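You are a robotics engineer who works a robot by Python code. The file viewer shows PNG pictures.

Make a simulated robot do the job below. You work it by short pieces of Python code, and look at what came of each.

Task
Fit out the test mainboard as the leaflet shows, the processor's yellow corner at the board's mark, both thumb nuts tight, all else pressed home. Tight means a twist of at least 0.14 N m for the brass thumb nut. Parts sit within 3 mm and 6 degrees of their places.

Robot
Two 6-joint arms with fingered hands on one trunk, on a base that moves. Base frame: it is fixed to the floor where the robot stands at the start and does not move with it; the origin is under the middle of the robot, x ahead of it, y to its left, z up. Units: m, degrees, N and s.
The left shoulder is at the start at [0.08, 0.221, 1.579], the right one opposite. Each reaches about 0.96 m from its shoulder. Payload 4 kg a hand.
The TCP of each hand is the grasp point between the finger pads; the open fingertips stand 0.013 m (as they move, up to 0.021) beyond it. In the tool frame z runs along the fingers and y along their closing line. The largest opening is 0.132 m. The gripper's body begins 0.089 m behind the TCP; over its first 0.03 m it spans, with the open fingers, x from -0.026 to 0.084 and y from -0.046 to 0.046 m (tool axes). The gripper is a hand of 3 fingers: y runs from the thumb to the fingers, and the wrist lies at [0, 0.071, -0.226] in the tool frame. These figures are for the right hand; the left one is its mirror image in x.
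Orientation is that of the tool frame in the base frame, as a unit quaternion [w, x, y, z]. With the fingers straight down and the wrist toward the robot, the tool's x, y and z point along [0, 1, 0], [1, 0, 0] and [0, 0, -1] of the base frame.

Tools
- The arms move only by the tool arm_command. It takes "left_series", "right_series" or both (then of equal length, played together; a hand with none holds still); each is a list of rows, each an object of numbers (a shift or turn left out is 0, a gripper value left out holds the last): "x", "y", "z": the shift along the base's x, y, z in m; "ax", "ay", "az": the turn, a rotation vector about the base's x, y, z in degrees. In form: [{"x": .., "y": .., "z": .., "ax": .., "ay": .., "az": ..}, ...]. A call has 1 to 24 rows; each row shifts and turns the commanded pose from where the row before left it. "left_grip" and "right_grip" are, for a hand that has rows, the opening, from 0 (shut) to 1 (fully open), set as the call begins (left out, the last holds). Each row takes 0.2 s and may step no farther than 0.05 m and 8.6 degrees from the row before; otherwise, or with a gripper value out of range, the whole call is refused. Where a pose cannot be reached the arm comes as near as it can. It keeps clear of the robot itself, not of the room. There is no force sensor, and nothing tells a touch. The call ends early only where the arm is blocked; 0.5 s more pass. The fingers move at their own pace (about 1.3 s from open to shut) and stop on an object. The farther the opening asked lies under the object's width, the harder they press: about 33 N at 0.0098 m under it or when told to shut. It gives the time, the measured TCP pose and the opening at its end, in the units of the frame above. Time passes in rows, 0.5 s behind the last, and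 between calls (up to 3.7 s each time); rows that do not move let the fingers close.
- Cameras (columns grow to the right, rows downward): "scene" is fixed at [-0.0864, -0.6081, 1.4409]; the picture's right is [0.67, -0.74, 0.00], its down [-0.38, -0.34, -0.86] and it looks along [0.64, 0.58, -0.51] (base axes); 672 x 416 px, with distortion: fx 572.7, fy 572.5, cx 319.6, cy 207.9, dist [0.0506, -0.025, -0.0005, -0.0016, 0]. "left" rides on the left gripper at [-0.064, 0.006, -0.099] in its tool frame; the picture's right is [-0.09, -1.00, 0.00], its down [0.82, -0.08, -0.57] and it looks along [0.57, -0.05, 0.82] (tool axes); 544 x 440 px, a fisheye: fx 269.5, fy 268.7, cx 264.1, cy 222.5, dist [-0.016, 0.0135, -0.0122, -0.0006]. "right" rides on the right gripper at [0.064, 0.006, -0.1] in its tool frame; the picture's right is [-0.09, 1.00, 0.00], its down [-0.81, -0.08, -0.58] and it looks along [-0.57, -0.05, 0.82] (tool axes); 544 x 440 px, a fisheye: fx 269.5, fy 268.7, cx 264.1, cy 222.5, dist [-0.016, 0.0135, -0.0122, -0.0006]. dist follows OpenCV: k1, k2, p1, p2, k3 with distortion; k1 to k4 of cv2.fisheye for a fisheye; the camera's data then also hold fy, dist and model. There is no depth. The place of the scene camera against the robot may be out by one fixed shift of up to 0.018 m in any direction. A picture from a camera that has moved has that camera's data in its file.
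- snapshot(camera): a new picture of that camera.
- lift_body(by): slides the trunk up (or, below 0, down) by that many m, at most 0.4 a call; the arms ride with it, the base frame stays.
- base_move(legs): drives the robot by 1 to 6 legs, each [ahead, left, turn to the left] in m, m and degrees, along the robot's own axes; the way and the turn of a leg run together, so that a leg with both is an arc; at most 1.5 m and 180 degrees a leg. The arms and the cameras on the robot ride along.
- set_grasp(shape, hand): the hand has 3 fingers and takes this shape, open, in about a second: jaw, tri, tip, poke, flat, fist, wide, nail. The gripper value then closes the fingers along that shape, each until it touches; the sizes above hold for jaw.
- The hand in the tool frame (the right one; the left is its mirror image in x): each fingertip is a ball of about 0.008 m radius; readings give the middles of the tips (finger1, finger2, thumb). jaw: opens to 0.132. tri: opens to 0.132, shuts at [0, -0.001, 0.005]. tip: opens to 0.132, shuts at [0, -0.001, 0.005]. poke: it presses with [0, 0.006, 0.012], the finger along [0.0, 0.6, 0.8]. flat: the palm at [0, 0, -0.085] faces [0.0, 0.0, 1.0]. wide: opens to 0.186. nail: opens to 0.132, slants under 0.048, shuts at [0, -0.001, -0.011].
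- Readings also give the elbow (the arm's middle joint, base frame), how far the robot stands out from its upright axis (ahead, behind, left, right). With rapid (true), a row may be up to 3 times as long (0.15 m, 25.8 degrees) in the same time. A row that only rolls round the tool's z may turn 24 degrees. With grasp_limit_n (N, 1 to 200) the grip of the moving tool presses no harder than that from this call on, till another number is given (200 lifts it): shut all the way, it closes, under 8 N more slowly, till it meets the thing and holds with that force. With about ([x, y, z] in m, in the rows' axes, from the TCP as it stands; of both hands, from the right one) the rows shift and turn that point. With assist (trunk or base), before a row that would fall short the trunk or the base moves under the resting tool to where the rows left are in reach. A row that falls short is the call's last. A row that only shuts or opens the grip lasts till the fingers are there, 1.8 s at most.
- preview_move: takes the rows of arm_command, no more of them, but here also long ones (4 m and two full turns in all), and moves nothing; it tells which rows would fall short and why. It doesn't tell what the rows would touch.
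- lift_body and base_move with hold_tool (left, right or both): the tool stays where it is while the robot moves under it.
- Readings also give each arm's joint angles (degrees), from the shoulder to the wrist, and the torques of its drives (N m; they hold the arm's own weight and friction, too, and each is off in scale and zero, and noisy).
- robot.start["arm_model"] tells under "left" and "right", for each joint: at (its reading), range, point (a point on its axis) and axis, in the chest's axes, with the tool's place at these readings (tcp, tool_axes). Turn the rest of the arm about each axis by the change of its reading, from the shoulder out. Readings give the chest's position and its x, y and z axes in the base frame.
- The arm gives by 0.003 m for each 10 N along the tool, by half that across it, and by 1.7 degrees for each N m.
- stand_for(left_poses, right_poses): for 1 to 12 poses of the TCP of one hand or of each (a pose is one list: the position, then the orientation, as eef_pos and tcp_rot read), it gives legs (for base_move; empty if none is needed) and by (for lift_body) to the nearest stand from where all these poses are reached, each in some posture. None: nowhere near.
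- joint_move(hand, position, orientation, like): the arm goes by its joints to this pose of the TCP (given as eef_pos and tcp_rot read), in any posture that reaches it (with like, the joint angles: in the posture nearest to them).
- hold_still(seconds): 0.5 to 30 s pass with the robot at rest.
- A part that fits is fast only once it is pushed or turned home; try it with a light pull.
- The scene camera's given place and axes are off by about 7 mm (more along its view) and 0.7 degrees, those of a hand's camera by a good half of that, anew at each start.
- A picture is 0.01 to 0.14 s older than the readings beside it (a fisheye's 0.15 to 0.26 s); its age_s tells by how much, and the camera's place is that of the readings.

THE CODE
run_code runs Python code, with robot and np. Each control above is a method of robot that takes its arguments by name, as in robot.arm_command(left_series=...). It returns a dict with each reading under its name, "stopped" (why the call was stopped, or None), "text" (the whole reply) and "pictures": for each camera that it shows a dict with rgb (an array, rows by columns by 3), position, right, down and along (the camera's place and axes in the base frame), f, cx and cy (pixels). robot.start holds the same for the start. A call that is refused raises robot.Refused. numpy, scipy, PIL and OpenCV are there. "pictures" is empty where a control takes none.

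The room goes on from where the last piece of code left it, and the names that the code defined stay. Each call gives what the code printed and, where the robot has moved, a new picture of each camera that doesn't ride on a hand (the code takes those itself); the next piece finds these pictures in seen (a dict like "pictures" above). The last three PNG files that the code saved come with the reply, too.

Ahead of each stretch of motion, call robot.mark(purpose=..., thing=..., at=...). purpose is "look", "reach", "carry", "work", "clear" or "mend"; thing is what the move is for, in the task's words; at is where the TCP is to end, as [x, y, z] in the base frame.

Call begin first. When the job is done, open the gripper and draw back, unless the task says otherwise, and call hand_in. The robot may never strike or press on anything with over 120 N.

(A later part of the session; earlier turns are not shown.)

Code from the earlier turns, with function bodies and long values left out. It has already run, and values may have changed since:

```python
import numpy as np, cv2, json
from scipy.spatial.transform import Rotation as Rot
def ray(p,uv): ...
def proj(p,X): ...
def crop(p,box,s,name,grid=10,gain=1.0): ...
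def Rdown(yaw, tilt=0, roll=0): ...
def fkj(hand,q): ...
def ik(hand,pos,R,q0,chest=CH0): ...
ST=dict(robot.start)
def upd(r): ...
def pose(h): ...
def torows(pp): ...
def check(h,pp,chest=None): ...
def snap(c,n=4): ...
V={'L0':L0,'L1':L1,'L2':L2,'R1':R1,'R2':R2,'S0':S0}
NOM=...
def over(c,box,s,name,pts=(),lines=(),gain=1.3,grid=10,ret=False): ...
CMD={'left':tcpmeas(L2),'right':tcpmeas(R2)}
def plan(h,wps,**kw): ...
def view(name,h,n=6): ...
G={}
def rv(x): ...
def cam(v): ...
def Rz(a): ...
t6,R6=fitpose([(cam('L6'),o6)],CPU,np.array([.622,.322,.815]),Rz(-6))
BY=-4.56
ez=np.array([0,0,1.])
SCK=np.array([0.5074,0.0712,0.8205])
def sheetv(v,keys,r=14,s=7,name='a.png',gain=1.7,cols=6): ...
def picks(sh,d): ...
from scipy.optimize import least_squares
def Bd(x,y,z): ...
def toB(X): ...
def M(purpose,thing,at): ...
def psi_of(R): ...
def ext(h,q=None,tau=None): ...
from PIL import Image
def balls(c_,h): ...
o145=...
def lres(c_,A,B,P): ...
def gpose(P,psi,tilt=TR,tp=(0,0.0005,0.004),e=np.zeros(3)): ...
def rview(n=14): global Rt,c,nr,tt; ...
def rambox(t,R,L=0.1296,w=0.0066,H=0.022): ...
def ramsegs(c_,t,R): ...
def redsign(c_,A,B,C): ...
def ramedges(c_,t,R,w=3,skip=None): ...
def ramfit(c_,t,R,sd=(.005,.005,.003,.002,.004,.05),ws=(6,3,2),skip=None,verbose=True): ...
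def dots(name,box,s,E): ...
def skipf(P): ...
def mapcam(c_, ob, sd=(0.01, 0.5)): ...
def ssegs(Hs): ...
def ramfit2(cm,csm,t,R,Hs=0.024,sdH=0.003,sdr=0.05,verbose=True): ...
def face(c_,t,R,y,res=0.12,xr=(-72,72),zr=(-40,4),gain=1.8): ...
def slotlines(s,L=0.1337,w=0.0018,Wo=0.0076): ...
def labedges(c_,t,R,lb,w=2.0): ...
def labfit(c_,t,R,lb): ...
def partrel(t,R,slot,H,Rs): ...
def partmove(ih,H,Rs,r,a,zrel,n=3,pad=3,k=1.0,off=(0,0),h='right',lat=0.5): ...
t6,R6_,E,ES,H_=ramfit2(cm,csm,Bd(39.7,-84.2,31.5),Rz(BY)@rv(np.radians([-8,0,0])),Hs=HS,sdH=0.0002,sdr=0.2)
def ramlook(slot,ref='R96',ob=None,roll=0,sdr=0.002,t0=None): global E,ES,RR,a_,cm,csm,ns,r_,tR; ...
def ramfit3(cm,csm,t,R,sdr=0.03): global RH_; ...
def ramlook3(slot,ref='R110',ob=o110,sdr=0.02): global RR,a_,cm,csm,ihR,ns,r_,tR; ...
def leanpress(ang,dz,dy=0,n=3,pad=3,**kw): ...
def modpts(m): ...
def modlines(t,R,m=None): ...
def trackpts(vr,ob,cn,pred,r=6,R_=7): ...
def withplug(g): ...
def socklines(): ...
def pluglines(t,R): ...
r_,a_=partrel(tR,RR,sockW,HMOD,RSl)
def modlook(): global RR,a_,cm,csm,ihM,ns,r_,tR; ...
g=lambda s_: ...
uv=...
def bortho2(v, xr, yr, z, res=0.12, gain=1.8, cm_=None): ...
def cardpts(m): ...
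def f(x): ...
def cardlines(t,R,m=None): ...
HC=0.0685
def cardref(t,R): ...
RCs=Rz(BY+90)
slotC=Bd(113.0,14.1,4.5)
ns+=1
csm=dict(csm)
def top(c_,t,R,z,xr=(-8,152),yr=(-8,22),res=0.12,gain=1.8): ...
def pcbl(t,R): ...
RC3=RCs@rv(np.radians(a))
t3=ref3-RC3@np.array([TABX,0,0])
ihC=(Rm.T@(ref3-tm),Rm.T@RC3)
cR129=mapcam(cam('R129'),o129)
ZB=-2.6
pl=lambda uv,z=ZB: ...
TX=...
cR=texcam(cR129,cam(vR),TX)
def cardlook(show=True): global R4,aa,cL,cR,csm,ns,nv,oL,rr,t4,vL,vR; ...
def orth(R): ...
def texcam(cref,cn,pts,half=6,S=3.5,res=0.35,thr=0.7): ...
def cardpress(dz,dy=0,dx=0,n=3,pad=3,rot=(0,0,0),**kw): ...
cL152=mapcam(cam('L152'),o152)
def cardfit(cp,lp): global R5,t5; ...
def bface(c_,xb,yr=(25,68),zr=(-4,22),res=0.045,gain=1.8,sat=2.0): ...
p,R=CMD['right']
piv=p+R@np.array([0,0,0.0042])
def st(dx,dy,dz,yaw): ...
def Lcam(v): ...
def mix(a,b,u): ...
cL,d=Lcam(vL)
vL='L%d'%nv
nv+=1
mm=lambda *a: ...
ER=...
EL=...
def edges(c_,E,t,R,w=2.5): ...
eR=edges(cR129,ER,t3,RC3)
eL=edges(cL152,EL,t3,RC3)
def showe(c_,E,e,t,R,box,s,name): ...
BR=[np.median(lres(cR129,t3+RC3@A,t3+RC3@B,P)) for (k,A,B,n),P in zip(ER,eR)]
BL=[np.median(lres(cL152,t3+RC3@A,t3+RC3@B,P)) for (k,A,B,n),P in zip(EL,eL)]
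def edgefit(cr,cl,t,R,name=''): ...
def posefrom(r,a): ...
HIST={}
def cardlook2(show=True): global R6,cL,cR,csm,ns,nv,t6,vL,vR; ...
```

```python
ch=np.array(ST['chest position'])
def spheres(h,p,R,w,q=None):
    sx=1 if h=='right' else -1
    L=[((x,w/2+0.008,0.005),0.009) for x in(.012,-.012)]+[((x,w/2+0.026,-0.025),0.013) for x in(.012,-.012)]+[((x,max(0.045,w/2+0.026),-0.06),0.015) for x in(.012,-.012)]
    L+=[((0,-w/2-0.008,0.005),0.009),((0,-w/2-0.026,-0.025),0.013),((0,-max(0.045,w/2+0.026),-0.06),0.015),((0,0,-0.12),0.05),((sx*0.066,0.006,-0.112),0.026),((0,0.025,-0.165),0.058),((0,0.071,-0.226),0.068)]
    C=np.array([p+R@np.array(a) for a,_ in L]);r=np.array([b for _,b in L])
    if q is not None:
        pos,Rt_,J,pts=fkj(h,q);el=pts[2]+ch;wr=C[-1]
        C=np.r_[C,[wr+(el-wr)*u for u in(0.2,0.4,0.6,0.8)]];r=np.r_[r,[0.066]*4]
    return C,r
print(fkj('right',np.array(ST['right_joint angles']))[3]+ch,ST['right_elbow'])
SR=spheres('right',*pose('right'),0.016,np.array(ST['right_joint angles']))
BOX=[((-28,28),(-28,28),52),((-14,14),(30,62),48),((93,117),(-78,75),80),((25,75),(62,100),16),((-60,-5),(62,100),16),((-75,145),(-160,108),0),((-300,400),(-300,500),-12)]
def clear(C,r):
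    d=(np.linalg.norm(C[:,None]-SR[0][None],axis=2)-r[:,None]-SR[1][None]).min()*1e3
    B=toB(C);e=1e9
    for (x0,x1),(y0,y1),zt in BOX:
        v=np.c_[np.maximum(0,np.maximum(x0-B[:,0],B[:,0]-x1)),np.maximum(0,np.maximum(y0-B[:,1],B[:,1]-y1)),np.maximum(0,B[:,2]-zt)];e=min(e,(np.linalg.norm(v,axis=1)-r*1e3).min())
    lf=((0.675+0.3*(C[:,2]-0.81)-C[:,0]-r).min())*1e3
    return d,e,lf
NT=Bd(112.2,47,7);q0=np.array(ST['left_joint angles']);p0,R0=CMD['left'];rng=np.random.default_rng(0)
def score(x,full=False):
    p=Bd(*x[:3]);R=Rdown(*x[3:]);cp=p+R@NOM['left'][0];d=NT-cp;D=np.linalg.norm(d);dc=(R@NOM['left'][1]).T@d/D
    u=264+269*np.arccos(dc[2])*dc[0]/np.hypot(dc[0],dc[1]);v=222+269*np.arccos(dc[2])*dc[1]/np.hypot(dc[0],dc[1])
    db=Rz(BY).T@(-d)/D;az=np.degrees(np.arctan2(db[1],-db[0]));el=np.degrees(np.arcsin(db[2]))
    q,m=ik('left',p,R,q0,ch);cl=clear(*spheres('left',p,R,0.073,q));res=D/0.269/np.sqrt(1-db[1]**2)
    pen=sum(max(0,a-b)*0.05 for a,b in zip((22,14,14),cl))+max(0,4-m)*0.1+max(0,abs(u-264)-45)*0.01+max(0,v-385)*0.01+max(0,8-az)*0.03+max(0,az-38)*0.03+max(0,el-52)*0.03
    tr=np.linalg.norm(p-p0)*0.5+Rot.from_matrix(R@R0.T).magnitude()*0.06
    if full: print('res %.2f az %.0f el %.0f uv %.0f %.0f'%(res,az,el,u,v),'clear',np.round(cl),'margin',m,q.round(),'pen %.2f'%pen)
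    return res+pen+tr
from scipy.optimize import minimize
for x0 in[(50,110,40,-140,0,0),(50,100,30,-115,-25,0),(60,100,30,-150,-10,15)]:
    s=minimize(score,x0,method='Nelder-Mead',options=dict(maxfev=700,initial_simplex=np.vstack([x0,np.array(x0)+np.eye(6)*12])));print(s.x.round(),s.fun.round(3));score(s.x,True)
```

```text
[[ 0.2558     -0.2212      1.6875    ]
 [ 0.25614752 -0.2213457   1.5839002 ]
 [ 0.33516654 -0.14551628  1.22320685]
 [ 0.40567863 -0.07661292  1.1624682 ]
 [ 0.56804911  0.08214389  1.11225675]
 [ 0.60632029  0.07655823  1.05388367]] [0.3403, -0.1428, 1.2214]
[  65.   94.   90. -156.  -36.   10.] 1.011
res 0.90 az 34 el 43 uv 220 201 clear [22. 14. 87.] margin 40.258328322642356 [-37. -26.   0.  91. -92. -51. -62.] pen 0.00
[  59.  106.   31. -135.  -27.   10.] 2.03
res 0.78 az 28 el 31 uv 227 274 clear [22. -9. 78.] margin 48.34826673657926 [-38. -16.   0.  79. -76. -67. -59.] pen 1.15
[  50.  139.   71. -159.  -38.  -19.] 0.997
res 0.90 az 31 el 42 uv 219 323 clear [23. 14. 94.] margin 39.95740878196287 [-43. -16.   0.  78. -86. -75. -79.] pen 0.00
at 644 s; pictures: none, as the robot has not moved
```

```python
from scipy.ndimage import distance_transform_edt
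mk_=np.zeros((440,544),np.uint8)
for poly in([(45,240),(110,175),(170,162),(186,235),(135,310),(170,440),(45,440)],[(337,205),(365,197),(415,262),(465,285),(430,440),(340,440),(380,340),(392,300)],[(0,418),(544,418),(544,440),(0,440)]): cv2.fillPoly(mk_,[np.array(poly,np.int32)],1)
yy,xx=np.mgrid[:440,:544];mk_[np.hypot(xx-264,yy-222)>235]=1;mk_[:8]=1
SD=distance_transform_edt(mk_==0)-distance_transform_edt(mk_==1)
def score(x,full=False):
    p=Bd(*x[:3]);R=Rdown(*x[3:]);cp=p+R@NOM['left'][0];d=NT-cp;D=np.linalg.norm(d);dc=(R@NOM['left'][1]).T@d/D
    u=264+269*np.arccos(dc[2])*dc[0]/np.hypot(dc[0],dc[1]);v=222+269*np.arccos(dc[2])*dc[1]/np.hypot(dc[0],dc[1])
    db=Rz(BY).T@(-d)/D;az=np.degrees(np.arctan2(db[1],-db[0]));el=np.degrees(np.arcsin(db[2]))
    q,m=ik('left',p,R,q0,ch);cl=clear(*spheres('left',p,R,0.073,q));res=D/0.269/np.sqrt(1-db[1]**2)
    uc,vc=np.clip(u,0,543),np.clip(v,0,439);sd=SD[int(vc),int(uc)]-abs(u-uc)-abs(v-vc)
    pen=sum(max(0,a-b)*0.05 for a,b in zip((18,12,14),cl))+max(0,4-m)*0.1+max(0,35-sd)*0.01+max(0,8-az)*0.03+max(0,az-40)*0.03+max(0,el-58)*0.03
    tr=np.linalg.norm(p-p0)*0.4+Rot.from_matrix(R@R0.T).magnitude()*0.06
    if full: print('res %.2f az %.0f el %.0f uv %.0f %.0f'%(res,az,el,u,v),'clear',np.round(cl),'margin %.0f'%m,q.round(),'pen %.2f'%pen,'turn %.0f'%np.degrees(Rot.from_matrix(R@R0.T).magnitude()))
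    return res+pen+tr
for x0 in[(70,140,30,-140,-20,-20),(90,130,20,-115,-25,-20),(100,130,30,-90,-20,-20),(60,140,30,180,-20,10),(20,140,20,160,-10,15),(110,130,40,-130,-40,-30),(30,135,15,-160,-15,0)]:
    s=minimize(score,x0,method='Nelder-Mead',options=dict(maxfev=900,initial_simplex=np.vstack([x0,np.array(x0)+np.eye(6)*15])));print(s.x.round(),s.fun.round(3),end=' ');score(s.x,True)
```

```text
[  65.  150.   77. -164.  -52.  -28.] 0.957 res 0.85 az 29 el 40 uv 183 351 clear [18. 12. 89.] margin 29 [-45.  -9.   0.  61. -99. -86. -69.] pen 0.00 turn 57
[  80.  117.   71. -190.  -42.  -30.] 0.951 res 0.84 az 36 el 46 uv 235 293 clear [18. 12. 66.] margin 48 [ -41.  -18.    0.   74. -110.  -58.  -73.] pen 0.00 turn 57
[102.  99. -18. -43.  39.   5.] 1.888 res 0.44 az 16 el 27 uv 157 129 clear [ 18. -13.  19.] margin 52 [ -3.  -7.   0.  72.  -5. -63. -35.] pen 1.25 turn 113
[ 20. 136.  60. 177. -21. -47.] 0.934 res 0.84 az 23 el 46 uv 335 360 clear [ 18.  17. 106.] margin 40 [ -50.  -13.    0.   72.  -81.  -75. -107.] pen 0.00 turn 56
[ 43. 112.  74. 170. -30. -44.] 0.934 res 0.83 az 20 el 49 uv 291 310 clear [18. 16. 97.] margin 42 [-52. -14.   0.  73. -90. -73. -97.] pen 0.00 turn 58
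[  62.  153.   70. -154.  -44.  -21.] 0.957 res 0.86 az 32 el 42 uv 182 349 clear [18. 12. 86.] margin 33 [-42. -10.   0.  68. -90. -82. -73.] pen 0.00 turn 48
[  32.   93.   74. -182.  -24.  -25.] 0.964 res 0.87 az 24 el 49 uv 308 259 clear [ 18.  12. 107.] margin 45 [ -48.  -21.    0.   89.  -77.  -61. -101.] pen 0.00 turn 44
at 644 s; pictures: none, as the robot has not moved
```

```python
for x0 in[(102,110,15,-43,39,5),(90,120,20,-60,25,0),(80,125,15,-30,30,10),(95,125,20,-75,15,-5)]:
    s=minimize(score,x0,method='Nelder-Mead',options=dict(maxfev=1200,initial_simplex=np.vstack([x0,np.array(x0)+np.eye(6)*8])));s=minimize(score,s.x,method='Nelder-Mead',options=dict(maxfev=800,initial_simplex=np.vstack([s.x,s.x+np.eye(6)*6])));print(s.x.round(),s.fun.round(3),end=' ');score(s.x,True)
    print('   cam',toB(Bd(*s.x[:3])+Rdown(*s.x[3:])@NOM['left'][0]).round())
```

```text
[114. 115.  37. -27.  32.  -8.] 0.769 res 0.57 az 33 el 58 uv 264 71 clear [18. 12. 14.] margin 29 [  2.  -4.   0.  80.   1. -86. -35.] pen 0.00 turn 123
   cam [[ 47.  89. 131.]]
[ 88. 131.  30. -16.  22.  -8.] 0.777 res 0.58 az 32 el 58 uv 222 42 clear [18. 12. 30.] margin 19 [  2.  -3.   0.  79.   1. -96. -22.] pen 0.00 turn 134
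   cam [[ 45.  89. 133.]]
[ 88. 130.  31. -14.  23.  -9.] 0.777 res 0.57 az 31 el 58 uv 228 42 clear [18. 12. 31.] margin 20 [  2.  -4.   0.  80.   2. -95. -21.] pen 0.00 turn 135
   cam [[ 45.  88. 133.]]
[ 91. 127.  36.  -6.  30. -10.] 0.78 res 0.57 az 26 el 58 uv 268 42 clear [18. 12. 33.] margin 28 [  2.  -9.   0.  85.   6. -87. -15.] pen 0.00 turn 143
   cam [[ 41.  81. 133.]]
at 644 s; pictures: none, as the robot has not moved
```

```python
xv=(96,127,33,-20,26,-8);score(np.array(xv,float),True)
tv=(Bd(*xv[:3]),Rdown(*xv[3:]))
wp=[(Bd(0,190,95),Rdown(-110,0,-4)),(Bd(55,172,70),Rdown(-60,10,-8)),tv]
pl_=plan('left',wp,v=0.04,w=8.3);print(len(pl_),check('left',pl_));q=q0.copy()
for p_,R_ in pl_:
    q,m=ik('left',p_,R_,q,ch);print(toB(p_)[0].round(),np.round(clear(*spheres('left',p_,R_,0.073,q))),q.round())
print(robot.preview_move(left_series=torows(pl_))['text'])
```

```text
res 0.58 az 32 el 57 uv 235 51 clear [17. 12. 26.] margin 23 [  2.  -4.   0.  80.   0. -92. -26.] pen 0.04 turn 130
19 ([31, 35, 37, 38, 41, 37, 32, 27, 23, 20, 17, 14, 12, 12, 14, 15, 18, 21, 23], array([  2.,  -4.,   0.,  80.,   0., -92., -26.]))
[-34. 187. 104.] [ 71.  89. 161.] [   2.  -32.    0.  113.  -25.  -47. -140.]
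[-30. 187. 103.] [ 60.  87. 159.] [  -1.  -30.    0.  112.  -29.  -51. -133.]
[-23. 188. 101.] [ 43.  84. 157.] [  -3.  -28.    0.  110.  -34.  -58. -123.]
[-16. 188. 100.] [ 26.  81. 156.] [  -5.  -25.    0.  108.  -37.  -65. -114.]
[-10. 189.  98.] [ 10.  79. 155.] [  -6.  -22.    0.  106.  -39.  -71. -108.]
[ -3. 190.  96.] [ -4.  77. 155.] [  -7.  -20.    0.  104.  -40.  -77. -102.]
[  4. 189.  93.] [-14.  75. 154.] [ -7. -17.   0. 101. -40. -83. -96.]
[ 13. 186.  89.] [-18.  71. 146.] [ -5. -14.   0.  98. -38. -87. -92.]
[ 21. 183.  85.] [-17.  67. 137.] [ -4. -11.   0.  96. -35. -91. -87.]
[ 30. 180.  81.] [-12.  57. 125.] [ -3.  -9.   0.  93. -33. -95. -82.]
[ 38. 178.  78.] [ -4.  50. 109.] [ -2.  -6.   0.  90. -30. -98. -77.]
[ 47. 175.  74.] [ 7. 47. 93.] [  -0.   -4.    0.   87.  -27. -101.  -71.]
[ 55. 172.  70.] [15. 41. 78.] [   1.   -2.    0.   84.  -23. -103.  -66.]
[ 63. 164.  63.] [17. 34. 66.] [   2.   -2.    0.   84.  -19. -102.  -58.]
[ 70. 155.  56.] [19. 30. 56.] [   2.   -2.    0.   83.  -14. -101.  -51.]
[ 78. 147.  50.] [20. 26. 47.] [  3.  -3.   0.  82. -10. -99. -44.]
[ 85. 139.  43.] [21. 24. 38.] [  3.  -3.   0.  81.  -6. -97. -37.]
[ 93. 131.  36.] [19. 16. 30.] [  2.  -4.   0.  81.  -1. -93. -30.]
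[ 96. 127.  33.] [17. 12. 26.] [  2.  -4.   0.  80.   0. -92. -26.]
every row is in reach
left fingertips at the last pose, as now bent (base frame): [[0.647, 0.162, 0.867], [0.657, 0.184, 0.863], [0.576, 0.2, 0.826]]
at 644 s; pictures: scene
```

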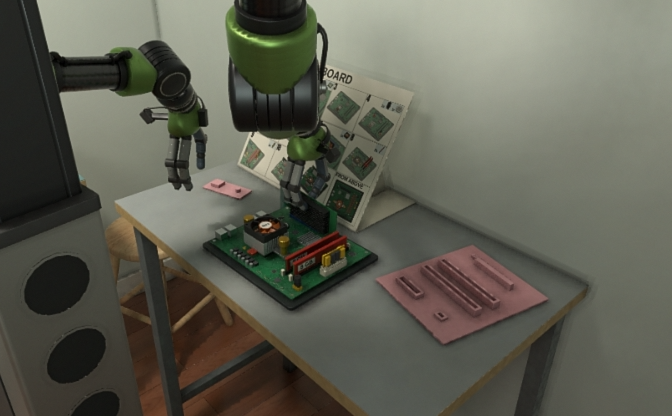

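```python
wp=[(Bd(-10,212,98),Rdown(-118,-4,-4)),(Bd(45,205,80),Rdown(-72,4,-8)),(Bd(80,160,52),Rdown(-42,17,-8)),tv]
pl_=plan('left',wp,v=0.04,w=8.3);ms=check('left',pl_);q=q0.copy();cl=[]
for p_,R_ in pl_:
    q,m=ik('left',p_,R_,q,ch);cl.append(clear(*spheres('left',p_,R_,0.06,q)))
print(len(pl_),ms,np.round(cl).T);assert np.min(cl)>9 and min(ms[0])>3 and len(pl_)<=21
p,R=CMD['right'];piv=p+R@np.array([0,0,0.0042]);pr_=[(p,R)]
for i in range(1,len(pl_)):
    u=min(1,i/4);v_=min(1,max(0,(i-1)/4));Q=rv(np.radians(RCs@np.array([0,-4.0*v_,0])));pr_.append((piv+Q@(p-piv)+RCs@np.array([-0.0012*v_,0.0003*u,0.0068*u]),Q@R))
assert min(check('right',pr_)[0])>2
M('look','graphics card',tv[0])
z3=[dict(x=0.)]*3
r_=upd(robot.arm_command(left_series=torows(pl_)+z3,right_series=torows(pr_)+z3,left_grip=0.05/0.132));CMD['left']=pl_[-1];CMD['right']=pr_[-1]
print(r_['stopped'],pose('left')[0]-CMD['left'][0],pose('right')[0]-CMD['right'][0],ext('right')[0],ext('left')[0],ST['right_width'],ST['chest position'])
vL='L%d'%nv;nv+=1;view(vL,'left',40);vR=rview(20);print(vL)
crop(cam(vL),(0,0,544,440),2,'a.png',grid=20,gain=1.4)
uv=proj(cam(vL),NT[None])[0].round().astype(int);print(uv);crop(cam(vL),(max(0,uv[0]-50),max(0,uv[1]-45),uv[0]+50,uv[1]+45),11,'b.png',gain=1.9,grid=5)
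```

```text
19 ([31, 35, 37, 38, 41, 39, 34, 28, 24, 19, 15, 13, 13, 13, 14, 15, 18, 21, 23], array([  2.,  -4.,   0.,  80.,   0., -92., -26.])) [[ 71.  62.  47.  32.  18.   4.  -5.  -8.  -5.   3.  14.  19.  22.  25.  27.  26.  24.  21.  17.]
 [ 91.  91.  91.  92.  94.  91.  89.  87.  84.  80.  77.  68.  57.  49.  42.  35.  27.  18.  15.]
 [167. 165. 164. 162. 162. 160. 156. 143. 131. 114.  94.  83.  76.  63.  52.  44.  39.  33.  30.]]
Traceback (most recent call last):
  File "code552", line 5, in <module>
    print(len(pl_),ms,np.round(cl).T);assert np.min(cl)>9 and min(ms[0])>3 and len(pl_)<=21
                                             ^^^^^^^^^^^^^^^^^^^^^^^^^^^^^^^^^^^^^^^^^^^^^^
AssertionError
at 644 s; pictures: none, as the robot has not moved
```

```python
wp=[(Bd(-5,195,98),Rdown(-118,12,-2)),(Bd(42,182,80),Rdown(-75,20,-6)),(Bd(80,150,52),Rdown(-42,24,-8)),tv]
pl_=plan('left',wp,v=0.04,w=8.3);ms=check('left',pl_);q=q0.copy();cl=[]
for p_,R_ in pl_:
    q,m=ik('left',p_,R_,q,ch);cl.append(clear(*spheres('left',p_,R_,0.06,q)))
print(len(pl_),ms,np.round(cl).T);assert np.min(cl)>9 and min(ms[0])>3 and len(pl_)<=22
p,R=CMD['right'];piv=p+R@np.array([0,0,0.0042]);pr_=[(p,R)]
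for i in range(1,len(pl_)):
    u=min(1,i/4);v_=min(1,max(0,(i-1)/4));Q=rv(np.radians(RCs@np.array([0,-4.0*v_,0])));pr_.append((piv+Q@(p-piv)+RCs@np.array([-0.0012*v_,0.0003*u,0.0068*u]),Q@R))
assert min(check('right',pr_)[0])>2
M('look','graphics card',tv[0])
z3=[dict(x=0.)]*3
r_=upd(robot.arm_command(left_series=torows(pl_)+z3,right_series=torows(pr_)+z3,left_grip=0.05/0.132));CMD['left']=pl_[-1];CMD['right']=pr_[-1]
print(r_['stopped'],pose('left')[0]-CMD['left'][0],pose('right')[0]-CMD['right'][0],ext('right')[0],ext('left')[0],ST['right_width'],ST['chest position'])
vL='L%d'%nv;nv+=1;view(vL,'left',40);vR=rview(20);print(vL)
crop(cam(vL),(0,0,544,440),2,'a.png',grid=20,gain=1.4)
uv=proj(cam(vL),NT[None])[0].round().astype(int);print(uv);crop(cam(vL),(max(0,uv[0]-50),max(0,uv[1]-45),uv[0]+50,uv[1]+45),11,'b.png',gain=1.9,grid=5)
```

```text
18 ([31, 35, 36, 38, 40, 39, 35, 31, 28, 25, 22, 21, 20, 19, 19, 20, 22, 23], array([  2.,  -4.,   0.,  80.,   0., -92., -26.])) [[ 71.  63.  52.  44.  40.  39.  37.  38.  41.  46.  49.  47.  45.  41.  36.  30.  21.  17.]
 [ 91.  91.  91.  91.  90.  86.  82.  77.  73.  68.  64.  56.  46.  38.  33.  26.  18.  15.]
 [167. 164. 159. 155. 153. 150. 147. 139. 132. 122. 107.  92.  77.  63.  51.  42.  34.  30.]]
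None [-0.00049301 -0.00196571 -0.0039    ] [ 0.00381461 -0.00243426  0.00158976] [ 1.37  3.33 -5.98  0.06 -0.03  0.07] [ 0.88  1.01  0.68 -0.23  0.16 -0.1 ] 0.0157 [0.1833, 0.001, 1.5829]
R140 [[0.0115, 0.0147, 0.0052], [-0.0119, 0.0149, 0.0043], [0.0, -0.0115, 0.002]]
L164
[227  56]
at 648 s; pictures: scene, a.png, b.png
```

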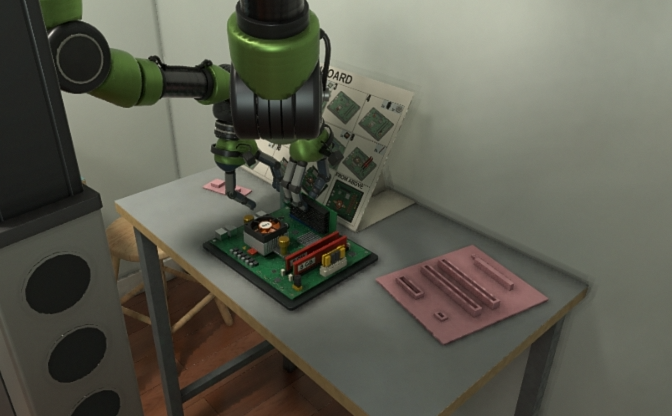

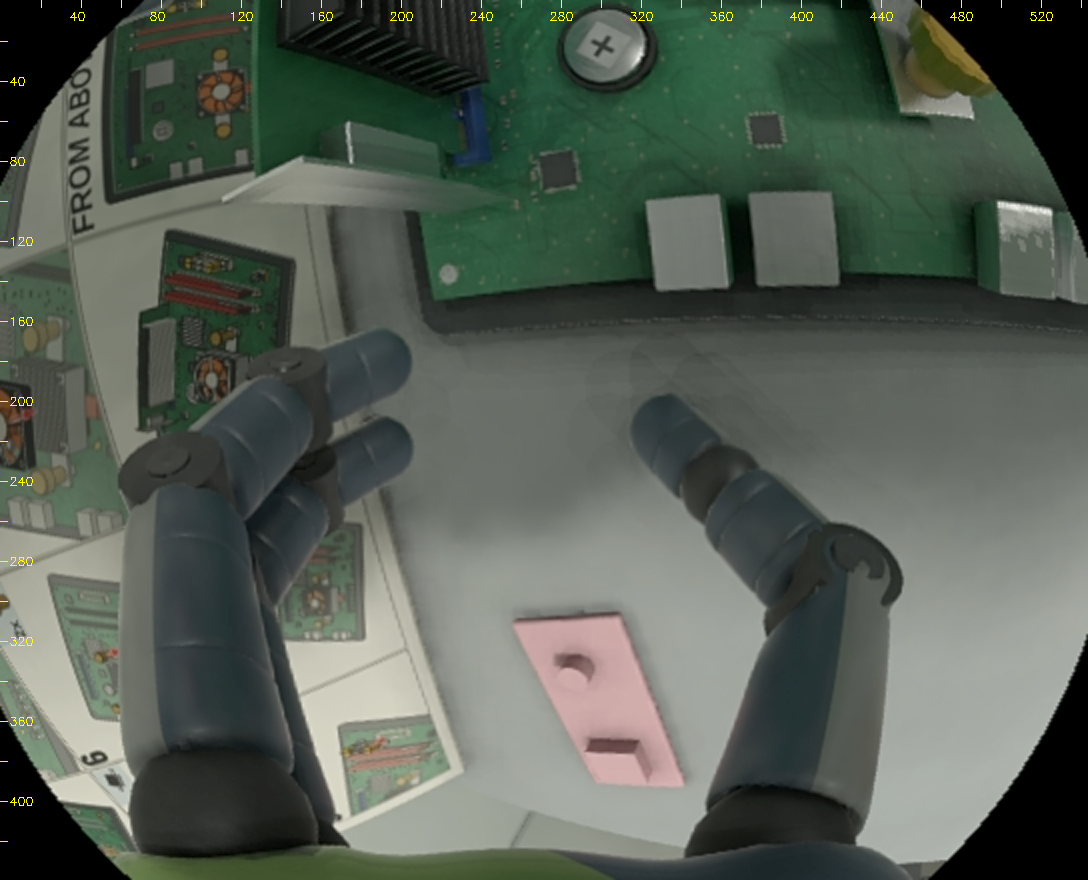

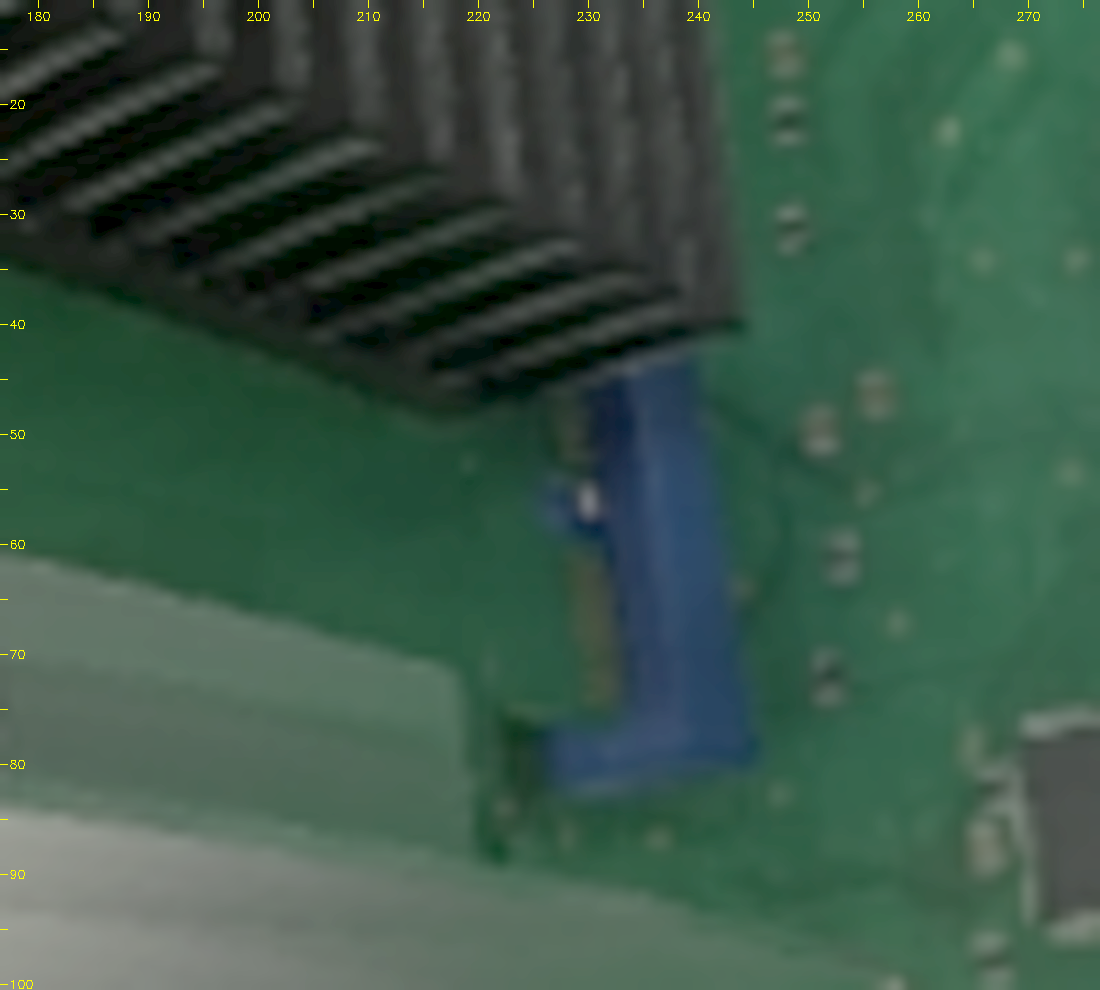

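```python
shL2=sheetv(vL,['cD','cC','sFL','coin'],name='a.png',r=16,s=8,cols=4)
view('Lbig','left',80);V[vL]['rgb']=((V[vL]['rgb'].astype(float)+2*V['Lbig']['rgb'])/3).round().astype(np.uint8)
im=V[vL]['rgb'][40:90,212:252].astype(float);im=cv2.resize(im,None,fx=20,fy=20,interpolation=cv2.INTER_LANCZOS4);g_=im.mean(2,keepdims=True)
a=((g_-20)*4.2+(im-g_)*3).clip(0,255).astype(np.uint8);Y=(im@[.299,.587,.114]);b=np.repeat(((Y-20)*5).clip(0,255).astype(np.uint8)[...,None],3,2)
Image.fromarray(np.hstack([a,b])).save('b.png')
```

```text
at 648 s; pictures: a.png, b.png
```

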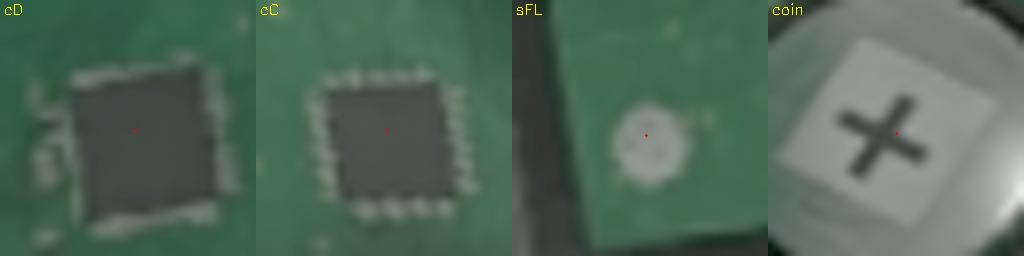

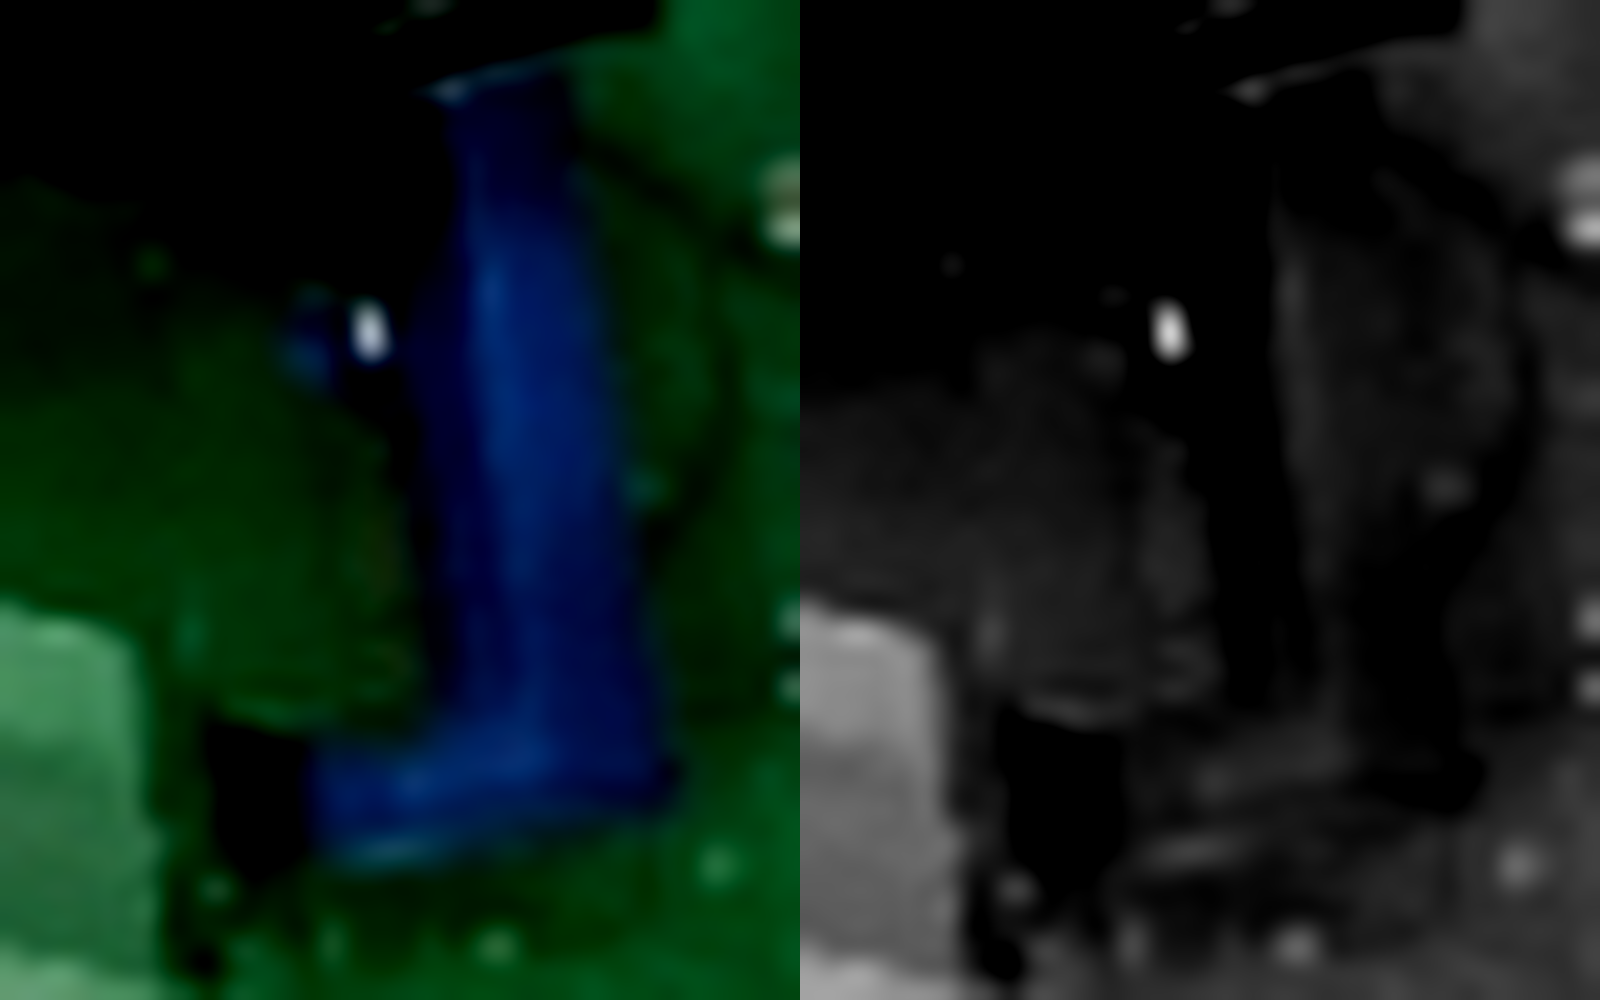

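```python
o164=picks(shL2,dict(cD=(145,143),cC=(391,141),sFL=(651,144)))
cL2=mapcam(cam(vL),o164);print(cL2['res'],toB(cL2['position']).round(1))
def onplane(c_,uv,axis,val):
    o=toB(c_['position'])[0];d=Rz(BY).T@ray(c_,np.array([uv],float))[0];return (o+d*(val-o[axis])/d[axis]).round(1)
px=lambda X,Y:(212+(X+.5)/20-.5,40+(Y+.5)/20-.5)
for nm,XY,ax,val in[('key',(370,332),0,113),('key',(370,332),2,3.5),('slot top front-left',(535,775),2,4.5),('slot top back-left',(325,845),2,4.5),('slot bottom front-left',(675,795),2,-2.5),('tab bottom-left',(420,700),0,112.2),('tab left edge up',(215,700),0,112.2),('notch left bottom',(390,425),0,112.2),('notch top',(290,340),0,112.2),('front lip',(490,300),2,4.5)]: print(nm,onplane(cL2,px(*XY),ax,val))
def rect(c_,axis,val,r1,r2,res):
    A=np.arange(r1[1],r1[0],-res);B_=np.arange(r2[1],r2[0],-res);U,W=np.meshgrid(A,B_)
    P=np.c_[np.full(U.size,val),U.ravel(),W.ravel()] if axis==0 else np.c_[W.ravel(),U.ravel(),np.full(U.size,val)]
    m=proj(c_,SCK+(P*1e-3)@Rz(BY).T).reshape(*U.shape,2).astype(np.float32);im=cv2.remap(c_['rgb'].astype(np.float32),m[...,0],m[...,1],cv2.INTER_LANCZOS4)
    im=np.ascontiguousarray((255*(im.clip(0,255)/110)**0.6).clip(0,255).astype(np.uint8))
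    for y in range(int(r1[0])+1,int(r1[1])):
        u=int((r1[1]-y)/res);cv2.line(im,(u,0),(u,10 if y%5==0 else 4),(255,255,0),1)
        if y%5==0: cv2.putText(im,str(y),(u-10,24),0,.45,(255,255,0),1)
    for y in range(int(r2[0])+1,int(r2[1])):
        u=int((r2[1]-y)/res);cv2.line(im,(0,u),(10 if y%5==0 else 4,u),(255,255,0),1)
        if y%5==0: cv2.putText(im,str(y),(12,u+4),0,.45,(255,255,0),1)
    return im
Image.fromarray(np.vstack([rect(cL2,0,112.2,(32,68),(-6,22),0.04),rect(cL2,2,4.5,(32,68),(104,122),0.04),rect(mapcam(cam('L145'),o145),2,4.5,(32,68),(106,120),0.04)])).save('a.png')
```

```text
{'cD': [-0.3, -0.2], 'cC': [0.1, 0.1], 'sFL': [0.2, 0.1]} [[ 42.9  87.9 128.1]]
key [113.   45.5   3.7]
key [113.1  45.4   3.5]
slot top front-left [109.7  59.2   4.5]
slot top back-left [116.2  59.6   4.5]
slot bottom front-left [109.5  59.1  -2.5]
tab bottom-left [112.2  56.6   5.4]
tab left edge up [112.2  57.6  15.3]
notch left bottom [112.2  48.6   4.8]
notch top [112.2  46.9   9.2]
front lip [108.9  45.9   4.5]
at 648 s; pictures: a.png
```

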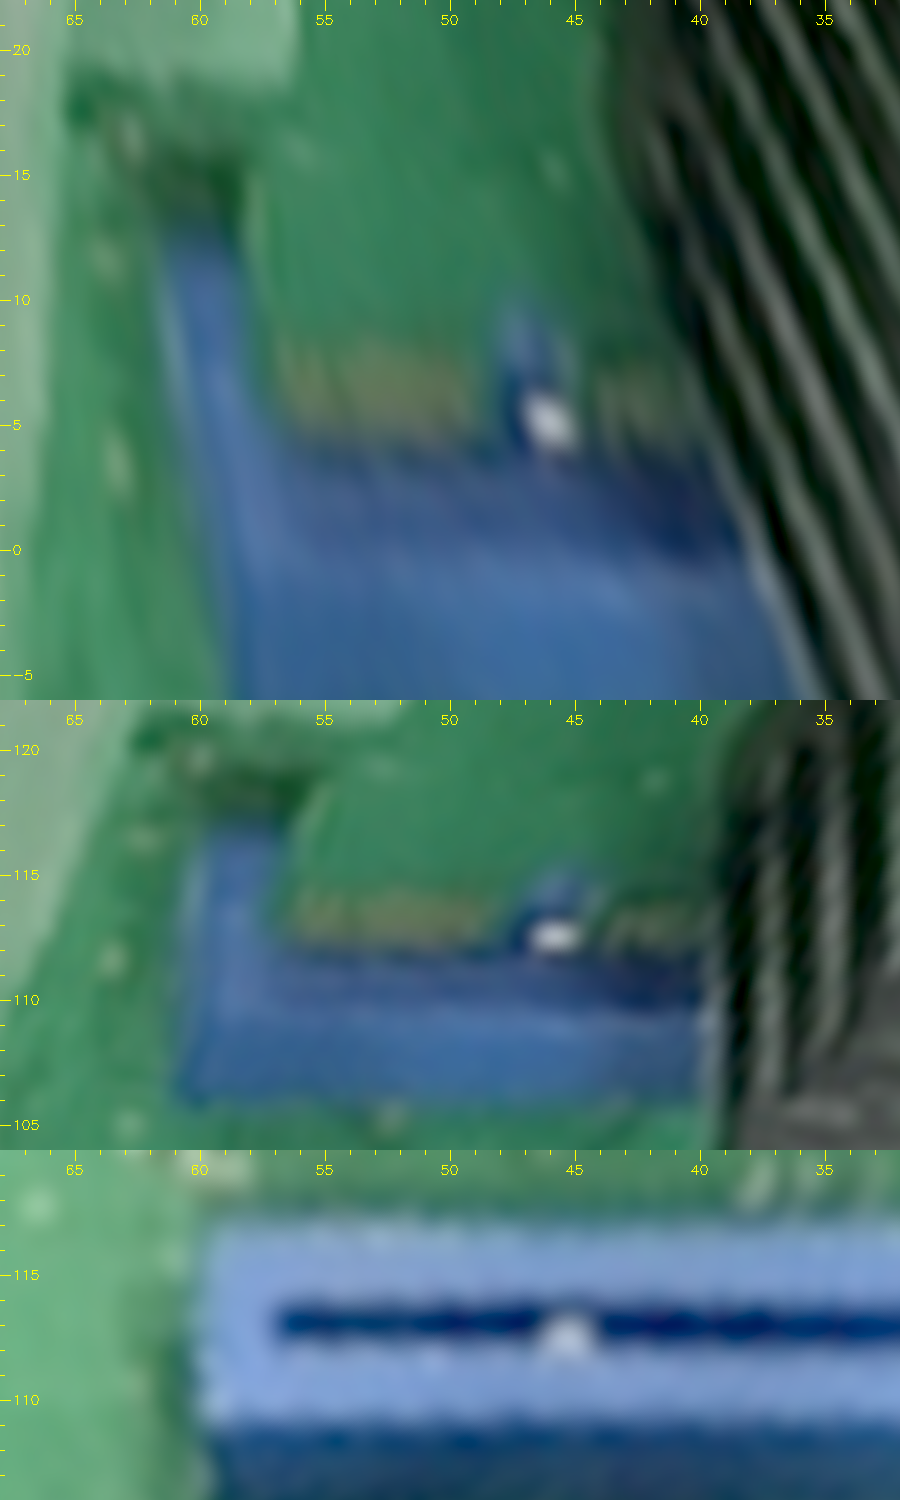

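```python
cR=texcam(cR129,cam(vR),TX,S=6);print(len(cR['res']))
def edgefit2(sets,t,R,name='',prior=None,ws=(4,2.5,1.8,1.5)):
    for w in ws:
        es=[edges(c_,E,t,R,w) for c_,E,B_ in sets];piv=t+R@mm(87,0,-30)
        def f(x):
            Q=rv(x[3:]);R_=Q@R;t_=piv+x[:3]+Q@(t-piv);r=[]
            for (c_,E,B_),e in zip(sets,es):
                for (k,A,B,n),P,b in zip(E,e,B_):
                    if len(P): r.append((lres(c_,t_+R_@A,t_+R_@B,P)-b)/0.25)
            if prior: r.append(np.repeat(prior(t_,R_),10))
            return np.concatenate(r)
        s=least_squares(f,np.zeros(6),x_scale=1e-3,loss='cauchy');Q=rv(s.x[3:]);t=piv+s.x[:3]+Q@(t-piv);R=Q@R
    a=np.degrees(Rot.from_matrix(RCs.T@R).as_rotvec())
    print(name,'rot',a.round(2),'R/key/L',[toB(t+R@mm(x,0,-68.5))[0].round(1).tolist() for x in(44.5,118.2,129.5)],'n',len(s.fun),'med',np.median(abs(s.fun)).round(2));return t,R
t7,R7=edgefit2([(cR,ER,BR)],t6,R6,vR,prior=lambda t,R:np.array([(toB(t+R@mm(129.5,0,-68.5))[0][2]-4.2)/0.5,(toB(t+R@mm(87,0,-68.5))[0][0]-113.1)/0.5]))
print('hand',np.degrees(Rot.from_matrix(RCs.T@cR['tcp'][1]@ihC[1]).as_rotvec()).round(2))
EL2=[('kb',mm(100,15.8,-53),mm(116,15.8,-53),5),('kbl',mm(117,15,-53),mm(117,5,-53),5),('kl',mm(117,0.8,-8),mm(117,0.8,-50),8),('pt',mm(105,-0.8,0),mm(143,-0.8,0),8),('bf',mm(145.3,16.7,3),mm(145.3,16.7,-45),8),('bt',mm(145.3,0,5.85),mm(145.3,16,5.85),6),('bk',mm(145.3,-1.8,4),mm(145.3,-1.8,-10),4),('po',mm(133,0.8,-17),mm(133,0.8,-50),6),('pob',mm(134,7,-48),mm(143,7,-48),4)]
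e2=edges(cL2,EL2,t7,R7,4);showe(cL2,EL2,e2,t7,R7,(100,0,280,120),6,'a.png')
over(cL2,(100,0,280,120),6,'b.png',gain=1.9)
for (k,A,B,n),P in zip(EL2,e2): print(k,lres(cL2,t7+R7@A,t7+R7@B,P).round(1))
```

```text
10
R140 rot [-0.8  -3.22 -0.15] R/key/L [[112.7, -28.2, -0.9], [112.8, 45.4, 3.2], [112.8, 56.7, 3.8]] n 73 med 0.6
hand [ 0.2  -1.07 -0.07]
kb [-0.7 -0.6 -0.7 -1.2 -1.1]
kbl [-2.8 -2.4 -0. ]
kl [1.1 1.3 1.1 1.4 1.3 1.3 1.4 1.6]
pt [-1.2 -0.9 -0.7 -3.6 -0.6 -3.6]
bf [3.8 3.8 3.7 1.1 1.1 1.4 1.5 1.6]
bt [0.9 1.3 1.5 3.1 3.8 0.6]
bk [-2.4  3.5  3.7]
po [2.6 2.  1.5 1.4 1. ]
pob [ 2.6 -1.5]
at 648 s; pictures: a.png, b.png
```

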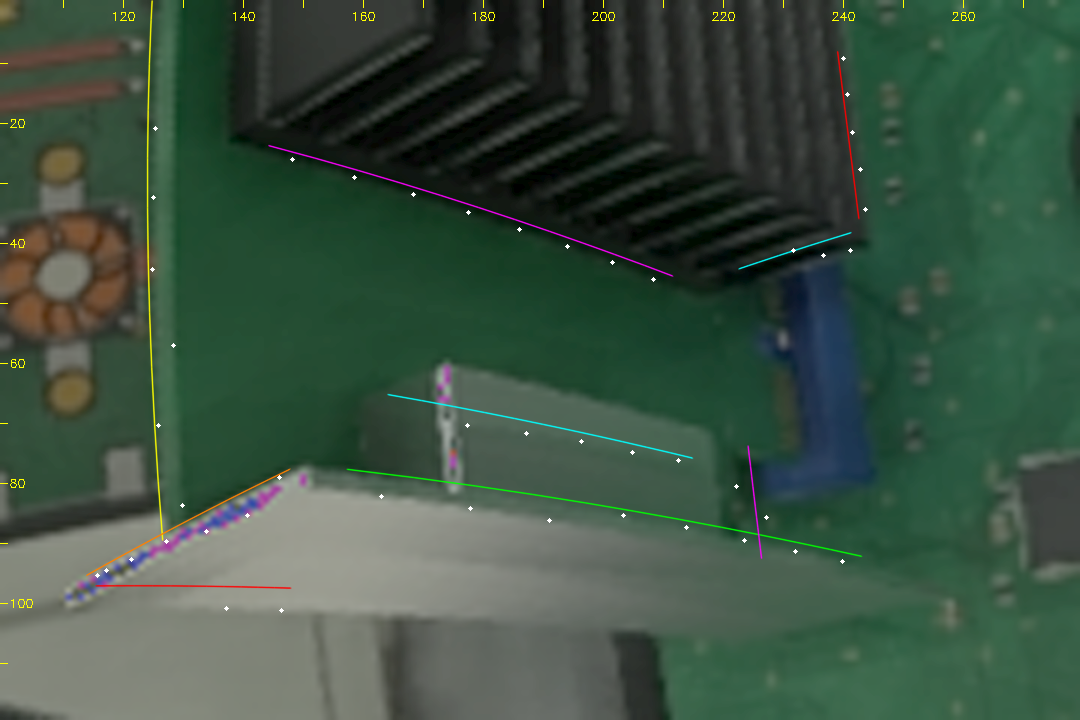

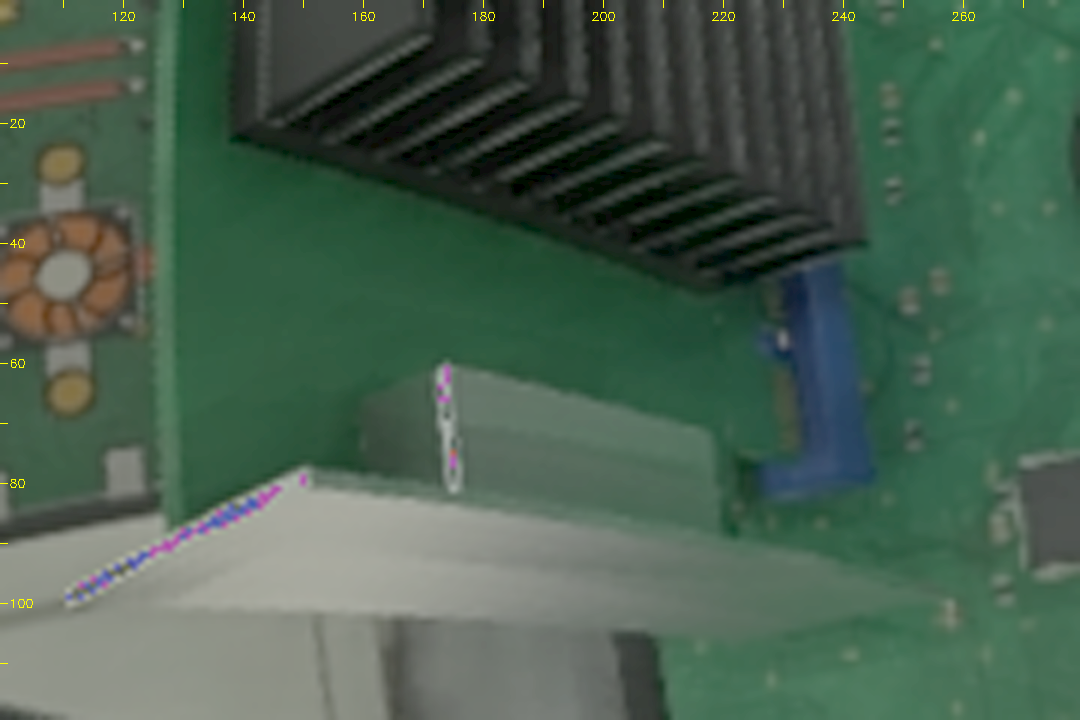

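```python
V[vL]['rgb']=V['Lbig']['rgb'];cL2=mapcam(cam(vL),o164);cL164=cL2
t7=t7+RCs@mm(0.8,-0.2,0.3)
def bp(uv,axis,val):
    o=R7.T@(cL2['position']-t7);d=R7.T@ray(cL2,np.array([uv],float))[0];return o+d*(val*1e-3-o[axis])/d[axis]
EL2=[('kb',bp((240.3,8),2,-53),bp((243.6,36),2,-53),6),('kbl',bp((240,41.2),2,-53),bp((227,45.3),2,-53),5),('kl',bp((146,25.3),1,0.8),bp((208,46),1,0.8),10),('pt',bp((125.3,10),2,0),bp((126,72),2,0),6),
     ('po',bp((178,61),0,133),bp((214,70),0,133),8),('pob',bp((218.2,74),2,-52),bp((219.2,85),2,-52),4),('bt',bp((131,86.8),0,145),bp((147,78.5),0,145),5),('bk',bp((168,102),0,146),bp((205,104),0,146),6)]
e2=edges(cL2,EL2,t7,R7,2);showe(cL2,EL2,e2,t7,R7,(100,0,280,120),6,'a.png')
for (k,A,B,n),P in zip(EL2,e2): print(k,(A*1e3).round(1),(B*1e3).round(1),lres(cL2,t7+R7@A,t7+R7@B,P).round(1))
BL2=[np.median(lres(cL2,t7+R7@A,t7+R7@B,P)) for (k,A,B,n),P in zip(EL2,e2)]
BR2=[np.median(lres(cR,t7+R7@A,t7+R7@B,P)) for (k,A,B,n),P in zip(ER,edges(cR,ER,t7,R7,2.5))];print(np.round(BR2,1),np.round(BR,1))
plL=lambda uv:tuple(onplane(cL2,uv,2,ZB))
TXL=[tuple(toB(G[k])[0]) for k in('cD','cC','sFL')]+[plL(uv) for uv in[(256,52),(256,68),(255,22),(345,75),(300,118),(410,40),(360,25)]]
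_=edgefit2([(cR,ER,BR2),(texcam(cL164,cam(vL),TXL,half=5),EL2,BL2)],t7,R7,'now')
```

```text
kb [ 99.5  16.7 -53. ] [115.5  16.6 -53. ] [ 0.4  0.5  0.2 -0.1 -0.3 -0.3]
kbl [117.6  14.5 -53. ] [117.6   7.6 -53. ] [-0.1  0.   0.1  0.2 -0.1]
kl [116.5   0.8  -9.3] [117.1   0.8 -47.5] [ 0.1  0.  -0.  -0.  -0.   0.  -0.1 -0.2 -0.3 -0.2]
pt [111.6   0.2   0. ] [136.2   0.    0. ] [-0.3 -0.4 -0.3  0.  -0.1  0.1]
po [133.    7.9 -17.1] [133.    7.8 -39.5] [-0.   0.2  0.1  0.2  0.3  0.2  0.4  0.4]
pob [131.2   1.8 -52. ] [136.7   1.6 -52. ] [-0.2 -0.1 -0.3 -0.3]
bt [145.    9.8   6.3] [145.   16.8   6.5] [0.2 0.2 0.3 0.4 0.4]
bk [146.   -1.4 -20. ] [146.   -1.2 -43. ] [0.3 0.2 0.4 0.5 0.9 0.7]
[-1.4 -1.  -1.2 -1.9 -0.4  0.  -1.   0.7] [-0.9 -0.6 -0.8  0.2  0.1 -0.7  0.1  0.1]
now rot [-0.79 -3.28 -0.13] R/key/L [[112.8, -27.4, -0.7], [113.0, 46.2, 3.5], [113.0, 57.5, 4.1]] n 95 med 0.56
at 648 s; pictures: a.png
```

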